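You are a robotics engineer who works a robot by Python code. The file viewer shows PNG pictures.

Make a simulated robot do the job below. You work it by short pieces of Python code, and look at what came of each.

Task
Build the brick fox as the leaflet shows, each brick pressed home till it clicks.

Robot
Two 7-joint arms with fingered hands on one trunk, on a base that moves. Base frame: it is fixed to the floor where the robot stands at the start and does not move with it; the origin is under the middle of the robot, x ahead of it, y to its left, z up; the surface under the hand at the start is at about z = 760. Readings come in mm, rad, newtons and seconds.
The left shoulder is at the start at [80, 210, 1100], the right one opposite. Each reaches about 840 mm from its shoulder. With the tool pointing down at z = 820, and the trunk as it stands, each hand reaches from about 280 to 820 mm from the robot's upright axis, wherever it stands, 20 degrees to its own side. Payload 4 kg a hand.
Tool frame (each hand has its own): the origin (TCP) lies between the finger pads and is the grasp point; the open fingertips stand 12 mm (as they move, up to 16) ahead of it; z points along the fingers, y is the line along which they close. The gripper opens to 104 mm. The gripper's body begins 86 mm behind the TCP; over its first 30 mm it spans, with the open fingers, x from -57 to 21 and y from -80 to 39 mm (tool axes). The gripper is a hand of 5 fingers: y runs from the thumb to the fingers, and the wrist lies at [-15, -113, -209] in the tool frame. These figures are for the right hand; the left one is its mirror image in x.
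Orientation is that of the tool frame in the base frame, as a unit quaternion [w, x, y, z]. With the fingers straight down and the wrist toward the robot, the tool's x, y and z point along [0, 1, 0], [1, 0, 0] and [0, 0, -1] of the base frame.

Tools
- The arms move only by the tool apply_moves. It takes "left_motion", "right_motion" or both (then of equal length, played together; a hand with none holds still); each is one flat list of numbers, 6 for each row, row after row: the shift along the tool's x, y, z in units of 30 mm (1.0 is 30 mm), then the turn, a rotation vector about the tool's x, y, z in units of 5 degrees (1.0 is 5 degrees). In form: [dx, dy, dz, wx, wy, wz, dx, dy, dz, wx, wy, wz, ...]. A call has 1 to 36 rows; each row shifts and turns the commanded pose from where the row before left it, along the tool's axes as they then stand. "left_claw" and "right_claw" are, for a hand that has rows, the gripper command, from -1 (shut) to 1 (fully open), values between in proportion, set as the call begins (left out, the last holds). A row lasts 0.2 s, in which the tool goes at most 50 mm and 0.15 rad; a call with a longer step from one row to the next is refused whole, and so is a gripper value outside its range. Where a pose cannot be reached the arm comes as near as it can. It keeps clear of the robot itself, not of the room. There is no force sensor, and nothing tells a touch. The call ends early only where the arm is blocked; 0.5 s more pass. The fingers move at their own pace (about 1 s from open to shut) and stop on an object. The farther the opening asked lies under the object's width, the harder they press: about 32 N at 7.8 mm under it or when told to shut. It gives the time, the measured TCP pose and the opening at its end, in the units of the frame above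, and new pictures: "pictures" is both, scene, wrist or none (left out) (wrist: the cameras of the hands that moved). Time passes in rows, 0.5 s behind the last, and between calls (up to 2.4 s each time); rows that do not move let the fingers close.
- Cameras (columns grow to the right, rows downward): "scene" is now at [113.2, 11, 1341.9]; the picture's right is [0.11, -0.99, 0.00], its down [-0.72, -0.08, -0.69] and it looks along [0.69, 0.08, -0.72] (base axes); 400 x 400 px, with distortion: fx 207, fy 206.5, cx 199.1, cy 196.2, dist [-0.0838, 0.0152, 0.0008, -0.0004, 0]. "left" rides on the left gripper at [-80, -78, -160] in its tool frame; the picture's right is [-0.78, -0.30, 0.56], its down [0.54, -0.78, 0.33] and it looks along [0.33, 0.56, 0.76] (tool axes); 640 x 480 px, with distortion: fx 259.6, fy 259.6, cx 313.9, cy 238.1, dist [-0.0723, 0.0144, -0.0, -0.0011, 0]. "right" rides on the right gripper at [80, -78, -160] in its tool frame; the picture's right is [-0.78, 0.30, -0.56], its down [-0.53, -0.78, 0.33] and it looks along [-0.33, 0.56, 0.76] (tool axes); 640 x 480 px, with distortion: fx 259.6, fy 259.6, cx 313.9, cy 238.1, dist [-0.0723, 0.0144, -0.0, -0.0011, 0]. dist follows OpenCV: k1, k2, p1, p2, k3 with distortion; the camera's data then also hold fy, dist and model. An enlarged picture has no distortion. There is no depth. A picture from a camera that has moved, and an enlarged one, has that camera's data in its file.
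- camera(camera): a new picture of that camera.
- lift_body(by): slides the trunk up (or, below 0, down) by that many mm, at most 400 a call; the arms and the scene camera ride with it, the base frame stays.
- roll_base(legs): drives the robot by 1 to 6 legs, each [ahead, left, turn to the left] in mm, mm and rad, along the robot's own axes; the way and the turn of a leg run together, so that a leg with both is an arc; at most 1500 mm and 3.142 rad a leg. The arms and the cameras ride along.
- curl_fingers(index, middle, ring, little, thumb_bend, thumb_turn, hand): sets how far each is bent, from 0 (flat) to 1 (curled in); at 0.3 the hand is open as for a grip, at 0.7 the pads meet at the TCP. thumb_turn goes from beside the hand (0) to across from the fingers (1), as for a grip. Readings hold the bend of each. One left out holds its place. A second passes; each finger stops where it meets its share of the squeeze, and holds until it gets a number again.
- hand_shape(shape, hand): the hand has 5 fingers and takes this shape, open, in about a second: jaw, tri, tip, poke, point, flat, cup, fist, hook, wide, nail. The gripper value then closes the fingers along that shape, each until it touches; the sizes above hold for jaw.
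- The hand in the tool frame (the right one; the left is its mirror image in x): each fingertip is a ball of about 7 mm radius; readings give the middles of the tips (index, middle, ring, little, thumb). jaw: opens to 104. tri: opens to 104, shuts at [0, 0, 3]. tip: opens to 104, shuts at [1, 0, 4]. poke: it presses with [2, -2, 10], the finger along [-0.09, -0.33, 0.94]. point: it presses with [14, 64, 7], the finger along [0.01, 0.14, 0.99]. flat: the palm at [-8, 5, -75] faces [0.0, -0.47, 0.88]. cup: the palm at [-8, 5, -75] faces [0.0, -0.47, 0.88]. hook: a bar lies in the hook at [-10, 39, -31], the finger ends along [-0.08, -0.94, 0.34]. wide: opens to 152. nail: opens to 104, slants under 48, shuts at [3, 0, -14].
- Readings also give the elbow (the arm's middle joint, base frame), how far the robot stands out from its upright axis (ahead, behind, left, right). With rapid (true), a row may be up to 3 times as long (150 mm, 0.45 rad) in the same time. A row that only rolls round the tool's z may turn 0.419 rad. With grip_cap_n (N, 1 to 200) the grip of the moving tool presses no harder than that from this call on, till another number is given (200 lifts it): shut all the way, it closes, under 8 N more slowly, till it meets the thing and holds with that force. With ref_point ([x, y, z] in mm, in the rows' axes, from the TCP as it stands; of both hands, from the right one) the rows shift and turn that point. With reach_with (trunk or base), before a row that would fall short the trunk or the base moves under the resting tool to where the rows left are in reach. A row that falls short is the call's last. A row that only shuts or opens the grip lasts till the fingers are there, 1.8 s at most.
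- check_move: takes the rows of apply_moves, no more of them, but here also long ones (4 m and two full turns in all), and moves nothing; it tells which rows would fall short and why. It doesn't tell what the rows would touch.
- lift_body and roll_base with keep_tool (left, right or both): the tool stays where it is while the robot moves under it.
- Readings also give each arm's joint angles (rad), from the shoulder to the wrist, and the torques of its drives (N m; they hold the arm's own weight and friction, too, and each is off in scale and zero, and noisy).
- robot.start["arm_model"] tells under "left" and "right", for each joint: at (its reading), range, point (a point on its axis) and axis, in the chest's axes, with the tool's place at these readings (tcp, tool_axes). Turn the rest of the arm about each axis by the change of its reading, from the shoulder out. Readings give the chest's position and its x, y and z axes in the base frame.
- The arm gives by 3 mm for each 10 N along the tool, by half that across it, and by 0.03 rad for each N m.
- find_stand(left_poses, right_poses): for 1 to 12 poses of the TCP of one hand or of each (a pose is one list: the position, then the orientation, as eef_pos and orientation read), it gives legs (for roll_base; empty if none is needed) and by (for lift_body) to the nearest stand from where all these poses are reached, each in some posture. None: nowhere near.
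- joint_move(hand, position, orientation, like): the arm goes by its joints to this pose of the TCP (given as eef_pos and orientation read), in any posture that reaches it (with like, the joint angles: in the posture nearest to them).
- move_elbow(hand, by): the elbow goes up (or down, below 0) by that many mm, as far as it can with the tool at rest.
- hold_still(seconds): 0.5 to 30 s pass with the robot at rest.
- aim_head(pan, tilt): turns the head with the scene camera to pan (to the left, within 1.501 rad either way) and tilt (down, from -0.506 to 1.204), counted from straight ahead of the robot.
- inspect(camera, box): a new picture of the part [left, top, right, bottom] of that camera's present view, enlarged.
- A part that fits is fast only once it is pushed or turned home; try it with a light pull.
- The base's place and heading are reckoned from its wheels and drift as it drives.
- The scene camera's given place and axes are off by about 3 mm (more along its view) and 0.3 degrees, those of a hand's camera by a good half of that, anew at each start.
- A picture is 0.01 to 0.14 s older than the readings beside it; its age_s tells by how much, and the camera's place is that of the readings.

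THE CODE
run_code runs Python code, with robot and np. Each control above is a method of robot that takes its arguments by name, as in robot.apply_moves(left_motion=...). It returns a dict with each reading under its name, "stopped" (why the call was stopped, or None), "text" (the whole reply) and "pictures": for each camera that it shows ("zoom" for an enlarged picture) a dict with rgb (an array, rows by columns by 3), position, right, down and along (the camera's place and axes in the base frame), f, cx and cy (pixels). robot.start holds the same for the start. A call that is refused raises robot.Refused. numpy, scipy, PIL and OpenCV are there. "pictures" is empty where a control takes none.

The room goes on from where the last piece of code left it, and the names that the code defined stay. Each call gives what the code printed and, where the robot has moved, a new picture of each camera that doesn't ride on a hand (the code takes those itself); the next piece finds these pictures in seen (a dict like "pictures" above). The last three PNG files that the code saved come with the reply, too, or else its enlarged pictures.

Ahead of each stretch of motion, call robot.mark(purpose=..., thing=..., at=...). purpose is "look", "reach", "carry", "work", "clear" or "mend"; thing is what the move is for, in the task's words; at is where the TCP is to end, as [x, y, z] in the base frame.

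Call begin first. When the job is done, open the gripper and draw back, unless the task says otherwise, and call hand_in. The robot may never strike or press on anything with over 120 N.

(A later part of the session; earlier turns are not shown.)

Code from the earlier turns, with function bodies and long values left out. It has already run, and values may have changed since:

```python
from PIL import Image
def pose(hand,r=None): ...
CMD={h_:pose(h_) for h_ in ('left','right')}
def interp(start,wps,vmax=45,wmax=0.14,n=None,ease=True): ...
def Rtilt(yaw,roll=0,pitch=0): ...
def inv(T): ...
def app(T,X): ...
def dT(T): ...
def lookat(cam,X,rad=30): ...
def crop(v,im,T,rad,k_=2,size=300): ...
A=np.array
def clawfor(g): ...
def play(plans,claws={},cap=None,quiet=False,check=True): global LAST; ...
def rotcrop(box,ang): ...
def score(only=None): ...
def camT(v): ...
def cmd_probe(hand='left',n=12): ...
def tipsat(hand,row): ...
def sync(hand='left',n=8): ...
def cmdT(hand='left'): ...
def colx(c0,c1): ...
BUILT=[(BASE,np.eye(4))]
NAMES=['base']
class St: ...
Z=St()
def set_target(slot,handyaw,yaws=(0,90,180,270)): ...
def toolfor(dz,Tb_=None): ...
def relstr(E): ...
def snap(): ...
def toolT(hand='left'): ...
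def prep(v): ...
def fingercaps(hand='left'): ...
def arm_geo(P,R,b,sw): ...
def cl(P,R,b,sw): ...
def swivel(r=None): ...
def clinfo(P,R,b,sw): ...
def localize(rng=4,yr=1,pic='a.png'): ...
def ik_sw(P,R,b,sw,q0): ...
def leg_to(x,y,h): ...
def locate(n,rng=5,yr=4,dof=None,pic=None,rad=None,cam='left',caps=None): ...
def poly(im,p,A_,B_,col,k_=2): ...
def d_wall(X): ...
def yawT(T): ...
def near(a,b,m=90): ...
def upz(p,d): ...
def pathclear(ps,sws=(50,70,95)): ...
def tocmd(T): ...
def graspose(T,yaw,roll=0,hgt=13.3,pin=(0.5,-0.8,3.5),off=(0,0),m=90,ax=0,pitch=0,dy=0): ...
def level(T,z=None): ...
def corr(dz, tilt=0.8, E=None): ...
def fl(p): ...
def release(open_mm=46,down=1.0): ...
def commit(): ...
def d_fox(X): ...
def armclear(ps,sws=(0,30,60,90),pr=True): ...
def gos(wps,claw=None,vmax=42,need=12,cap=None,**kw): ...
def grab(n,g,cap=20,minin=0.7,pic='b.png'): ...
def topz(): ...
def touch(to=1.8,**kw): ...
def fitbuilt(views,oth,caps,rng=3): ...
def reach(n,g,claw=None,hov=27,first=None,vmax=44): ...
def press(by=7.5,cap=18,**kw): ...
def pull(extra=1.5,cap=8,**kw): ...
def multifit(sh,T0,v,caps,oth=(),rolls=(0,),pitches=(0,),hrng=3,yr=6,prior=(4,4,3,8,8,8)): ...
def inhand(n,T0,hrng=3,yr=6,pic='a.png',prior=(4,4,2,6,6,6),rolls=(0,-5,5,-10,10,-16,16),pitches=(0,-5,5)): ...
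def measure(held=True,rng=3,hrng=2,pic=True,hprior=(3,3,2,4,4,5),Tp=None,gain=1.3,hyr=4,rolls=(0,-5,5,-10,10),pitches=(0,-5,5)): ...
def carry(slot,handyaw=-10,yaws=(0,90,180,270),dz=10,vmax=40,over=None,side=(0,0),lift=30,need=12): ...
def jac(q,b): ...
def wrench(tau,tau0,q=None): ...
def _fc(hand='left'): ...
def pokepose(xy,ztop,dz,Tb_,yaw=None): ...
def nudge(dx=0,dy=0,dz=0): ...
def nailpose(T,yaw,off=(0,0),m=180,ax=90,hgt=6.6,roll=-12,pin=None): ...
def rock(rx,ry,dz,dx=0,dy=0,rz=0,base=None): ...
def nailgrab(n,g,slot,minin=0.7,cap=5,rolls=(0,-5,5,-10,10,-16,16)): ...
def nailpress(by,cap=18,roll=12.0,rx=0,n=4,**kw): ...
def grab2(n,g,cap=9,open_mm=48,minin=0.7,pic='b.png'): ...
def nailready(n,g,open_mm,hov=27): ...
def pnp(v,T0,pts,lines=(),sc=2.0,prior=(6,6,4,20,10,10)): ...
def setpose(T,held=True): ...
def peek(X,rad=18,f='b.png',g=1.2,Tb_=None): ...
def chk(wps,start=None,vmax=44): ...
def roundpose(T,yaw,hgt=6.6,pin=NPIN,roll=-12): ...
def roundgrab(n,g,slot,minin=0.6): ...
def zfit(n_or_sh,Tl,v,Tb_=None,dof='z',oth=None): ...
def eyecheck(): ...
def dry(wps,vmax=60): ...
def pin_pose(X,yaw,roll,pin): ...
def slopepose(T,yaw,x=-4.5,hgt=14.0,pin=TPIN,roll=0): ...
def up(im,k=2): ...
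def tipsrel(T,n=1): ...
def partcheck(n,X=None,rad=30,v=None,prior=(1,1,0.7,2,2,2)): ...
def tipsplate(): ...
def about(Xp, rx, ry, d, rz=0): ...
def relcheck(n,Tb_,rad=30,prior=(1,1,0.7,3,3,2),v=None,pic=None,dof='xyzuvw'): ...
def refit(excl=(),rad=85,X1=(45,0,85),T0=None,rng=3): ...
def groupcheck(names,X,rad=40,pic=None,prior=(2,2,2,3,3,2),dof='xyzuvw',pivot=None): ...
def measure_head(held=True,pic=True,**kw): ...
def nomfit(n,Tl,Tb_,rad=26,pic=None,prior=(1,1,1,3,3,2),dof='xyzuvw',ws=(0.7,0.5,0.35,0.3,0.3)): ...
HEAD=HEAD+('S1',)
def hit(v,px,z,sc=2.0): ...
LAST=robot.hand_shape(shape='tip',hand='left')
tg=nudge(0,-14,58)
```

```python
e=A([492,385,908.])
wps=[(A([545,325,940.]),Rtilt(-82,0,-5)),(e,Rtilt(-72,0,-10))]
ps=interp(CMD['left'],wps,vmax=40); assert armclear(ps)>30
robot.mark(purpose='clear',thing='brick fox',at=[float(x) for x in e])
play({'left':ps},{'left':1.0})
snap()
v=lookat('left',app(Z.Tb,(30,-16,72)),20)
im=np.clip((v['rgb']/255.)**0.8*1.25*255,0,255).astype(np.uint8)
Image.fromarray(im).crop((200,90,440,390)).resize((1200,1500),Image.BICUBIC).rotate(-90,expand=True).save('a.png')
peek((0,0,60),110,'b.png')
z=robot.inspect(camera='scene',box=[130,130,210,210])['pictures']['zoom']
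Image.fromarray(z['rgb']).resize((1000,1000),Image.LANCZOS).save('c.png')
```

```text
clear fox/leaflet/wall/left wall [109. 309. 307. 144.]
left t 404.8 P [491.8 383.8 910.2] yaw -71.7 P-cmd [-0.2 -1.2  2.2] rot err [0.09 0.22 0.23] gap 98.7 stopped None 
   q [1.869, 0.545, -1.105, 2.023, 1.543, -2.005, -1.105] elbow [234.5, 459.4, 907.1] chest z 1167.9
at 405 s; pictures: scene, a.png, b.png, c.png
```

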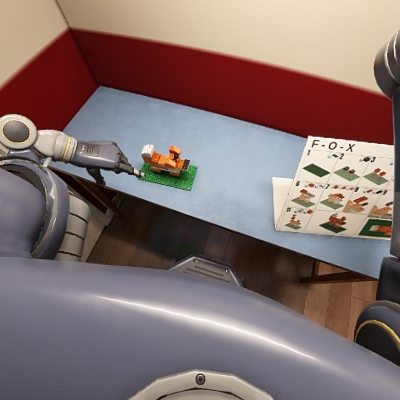

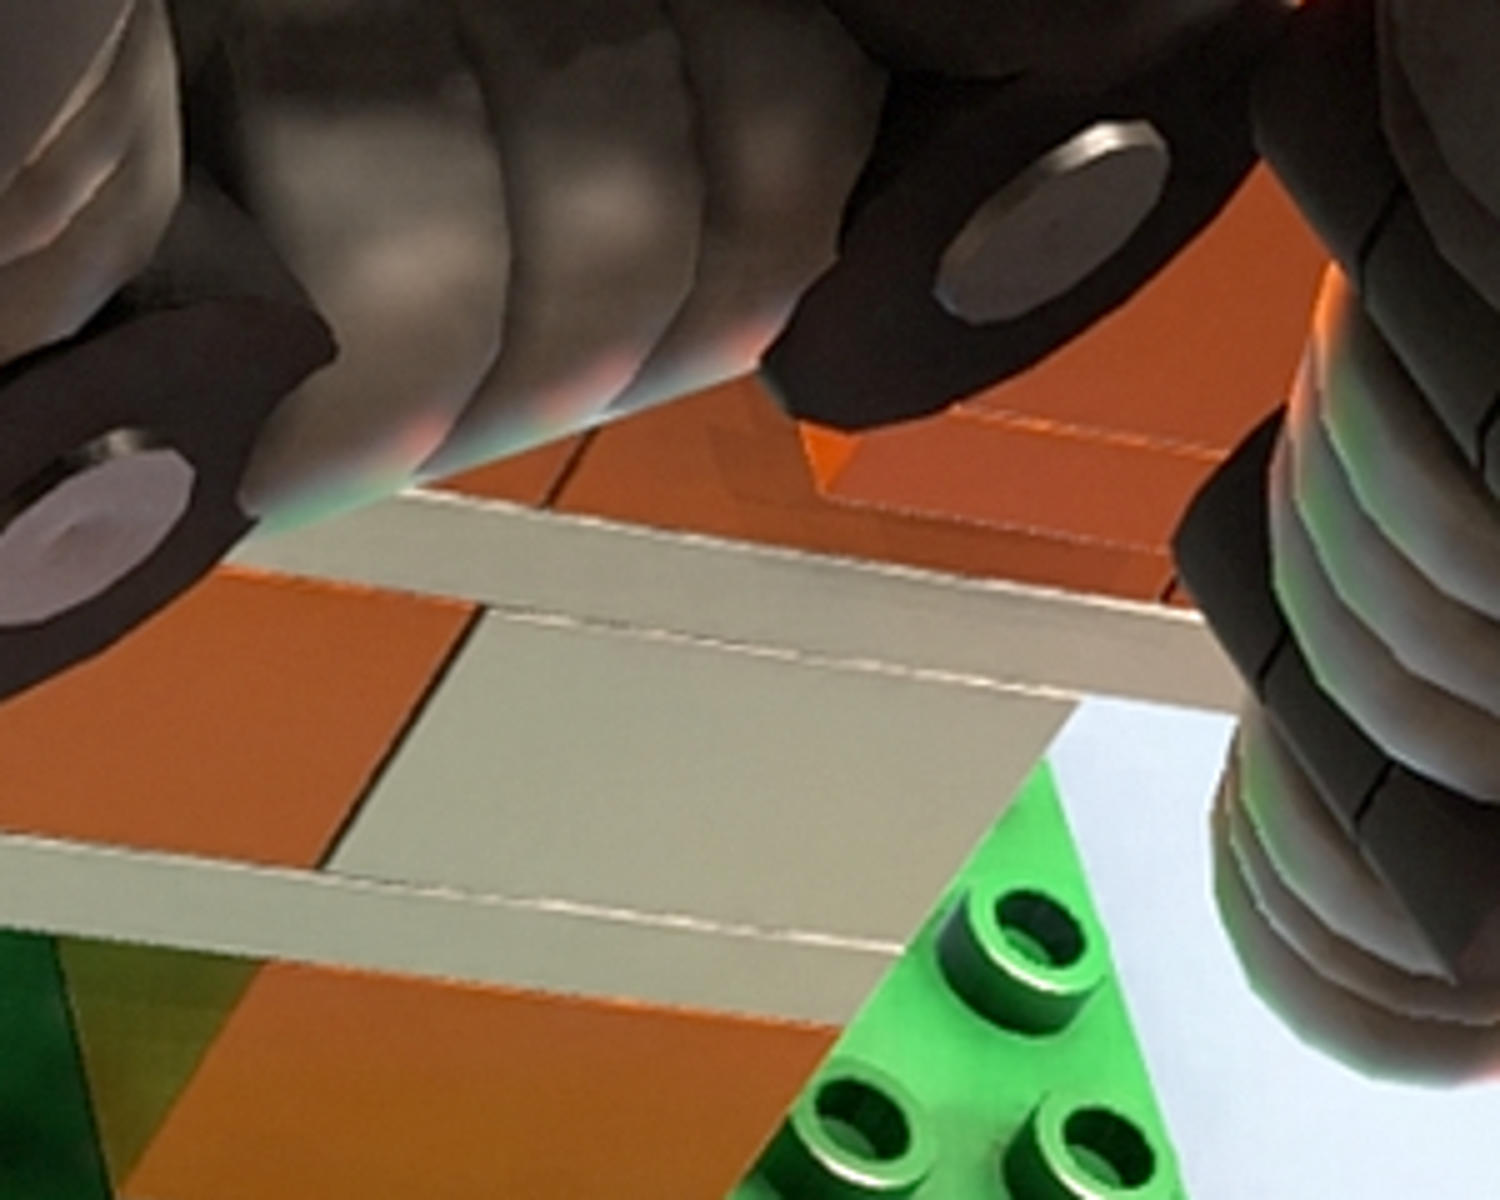

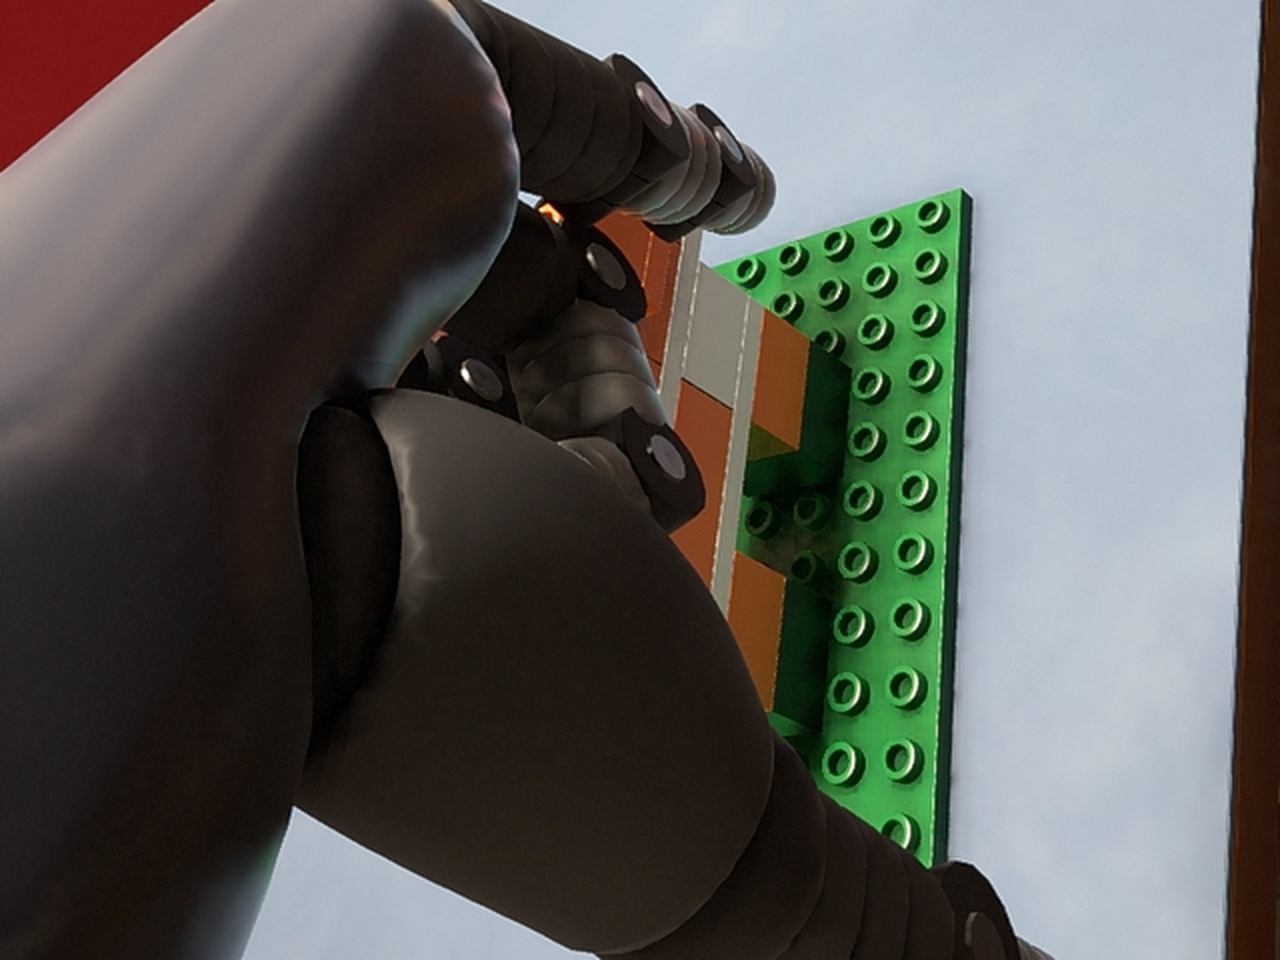

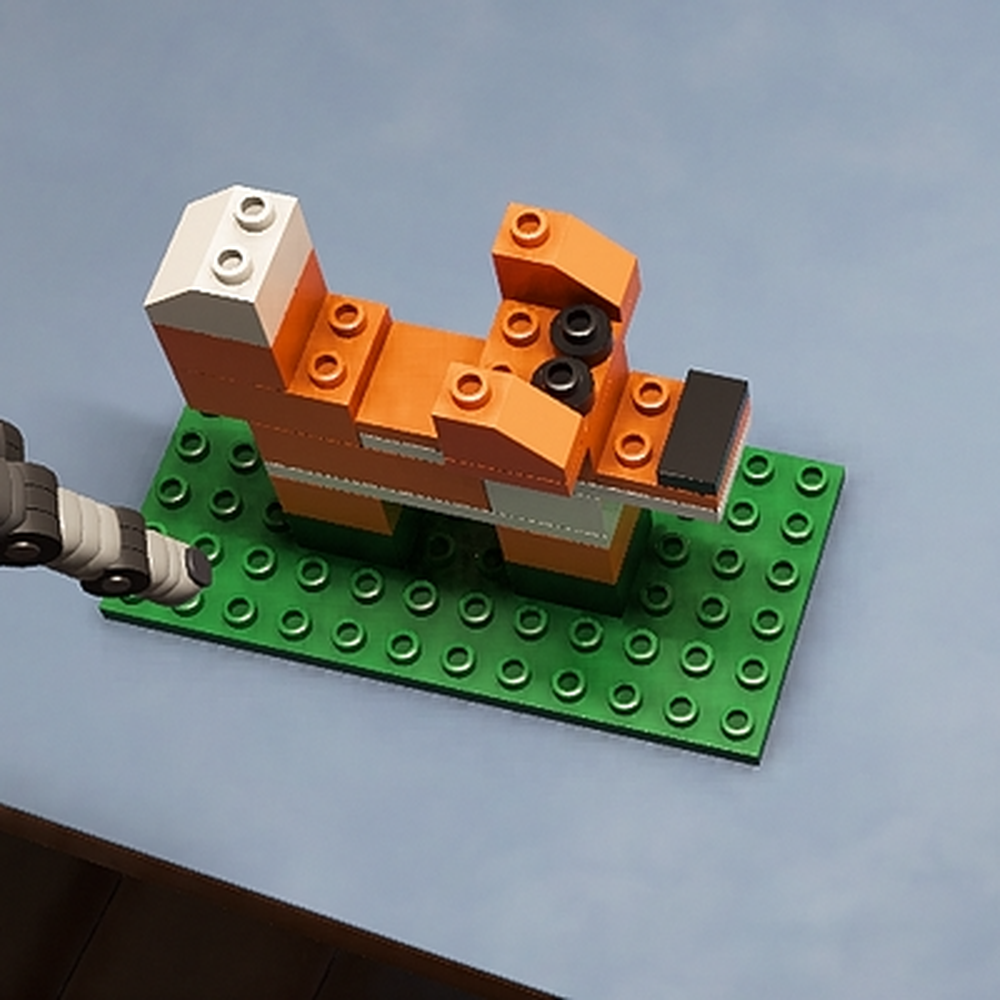

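```python
z=robot.inspect(camera='scene',box=[280,130,400,250])['pictures']['zoom']
Image.fromarray(z['rgb']).resize((1100,1100),Image.LANCZOS).save('a.png')
z=robot.inspect(camera='scene',box=[320,180,400,250])['pictures']['zoom']
Image.fromarray(z['rgb']).resize((1100,1100*z['rgb'].shape[0]//z['rgb'].shape[1]),Image.LANCZOS).save('b.png')
tips=np.array(LAST['left_fingertips']); print('left tips to fox, mm',np.round(d_fox(tips)))
print('right TCP',pose('right')[0].round())
print(LAST['text'][:600])
```

```text
left tips to fox, mm [587. 598. 584. 575. 629.]
right TCP [ 513. -262. 1065.]
t: 404.8
left_eef_pos: [491.8, 383.8, 910.2]
left_orientation: [0.085, 0.984, 0.158, 0.012]
left_finger_gap: 98.7
left_shape: tip
left_bend: [0.3, 0.93, 0.95, 0.96, 0.34, 0.97]
left_fingertips: [[-0.1, 58.3, 1.5], [8.6, -3.6, -47.1], [25.3, -7.3, -54.5], [35.4, -7.9, -61.0], [-0.3, -59.7, 2.0]]
left_joint angles: [1.869, 0.545, -1.105, 2.023, 1.543, -2.005, -1.105]
left_joint torques: [-1.42, 6.11, 3.7, 3.48, 0.92, 0.54, 0.24]
left_elbow: [234.5, 459.4, 907.1]
right_eef_pos: [513.3, -261.6, 1064.7]
right_orientation: [0.082, 0.618, 0.775, 0.103]
right_finger_gap: 103.8
right_shape: jaw
right_b
at 405 s; pictures: a.png, b.png
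```

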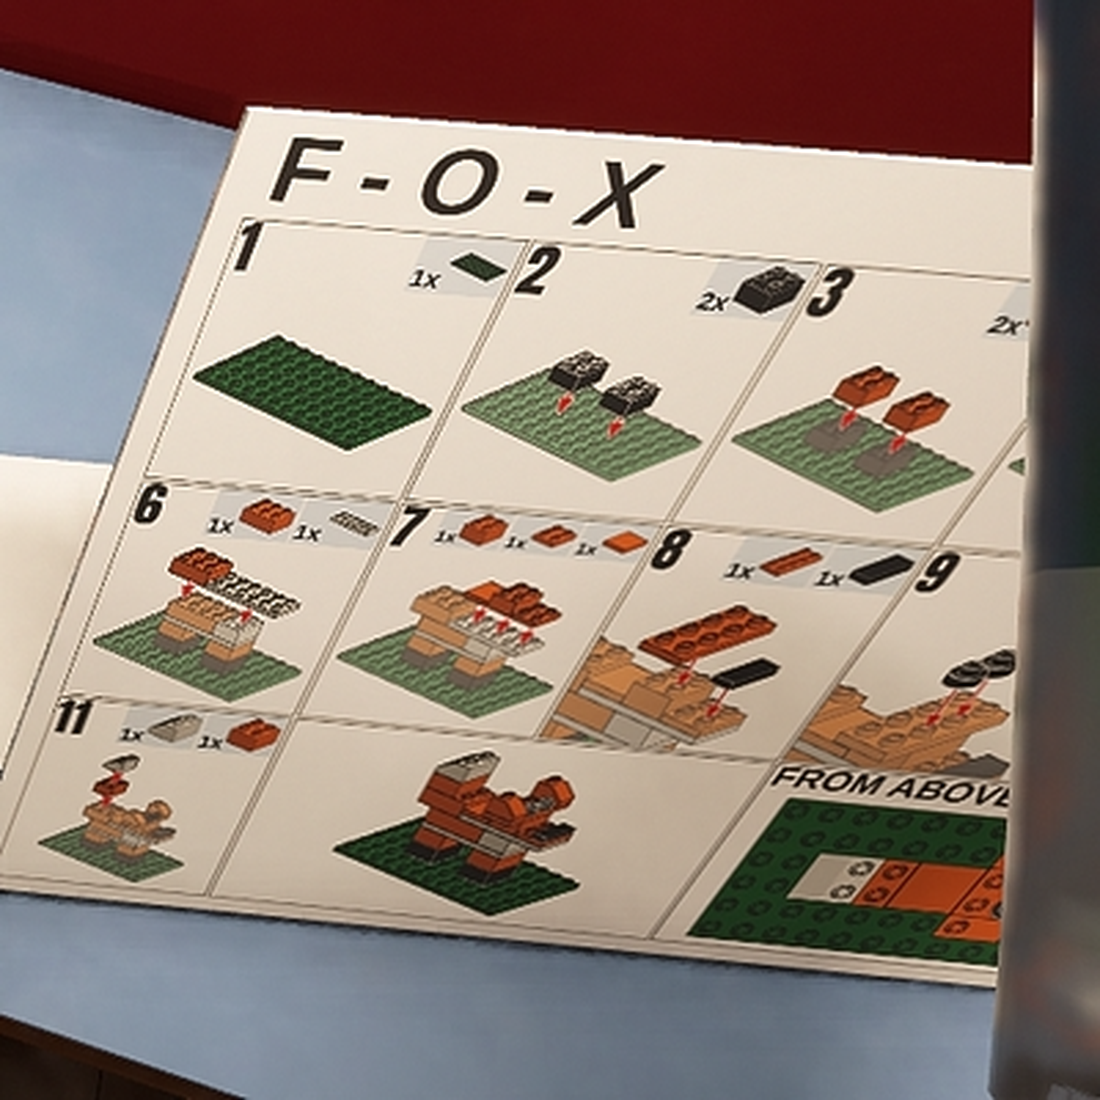

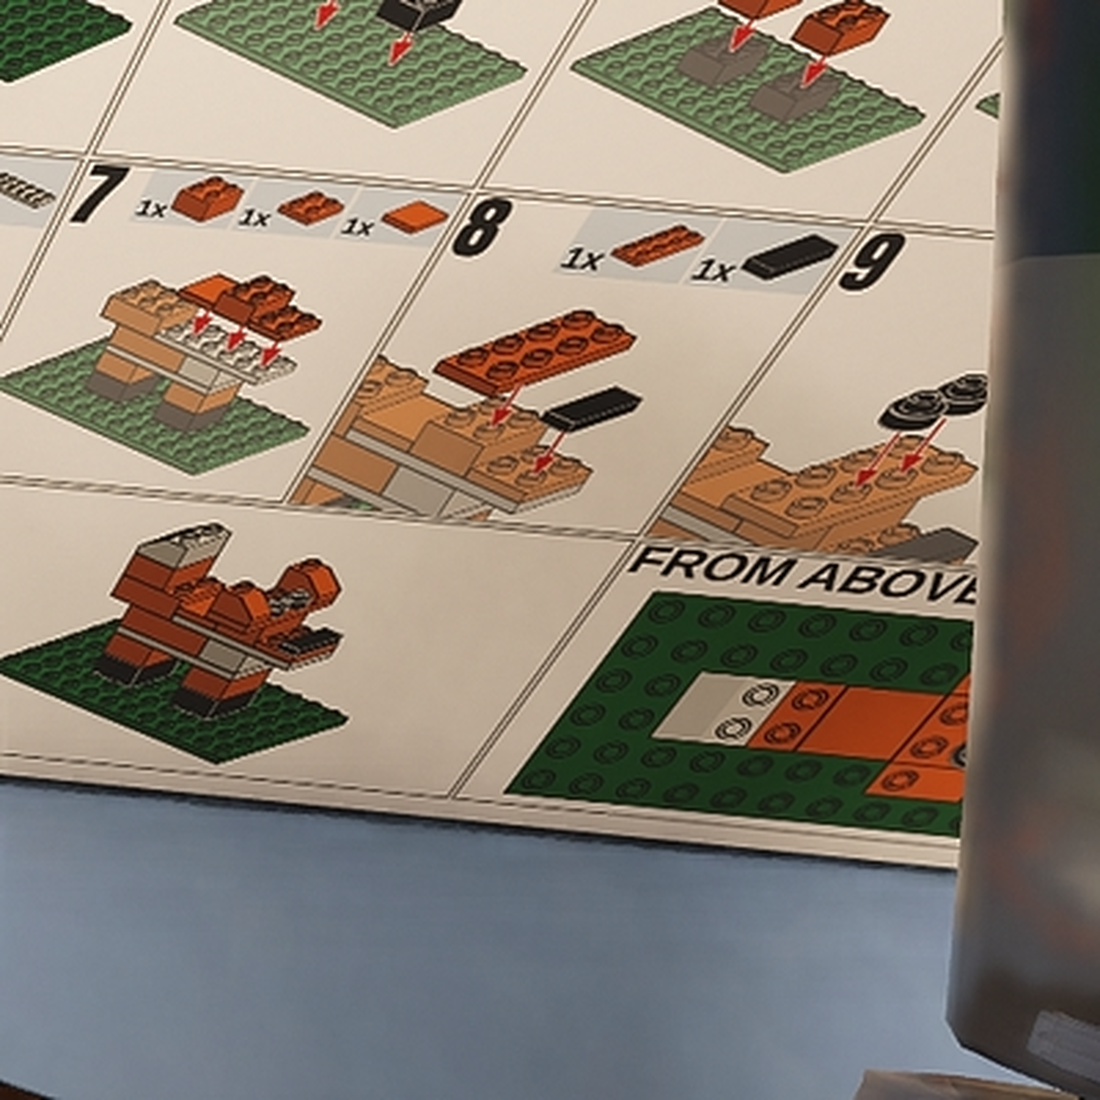

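Request:
hand_in()

```text
Handed in.
```

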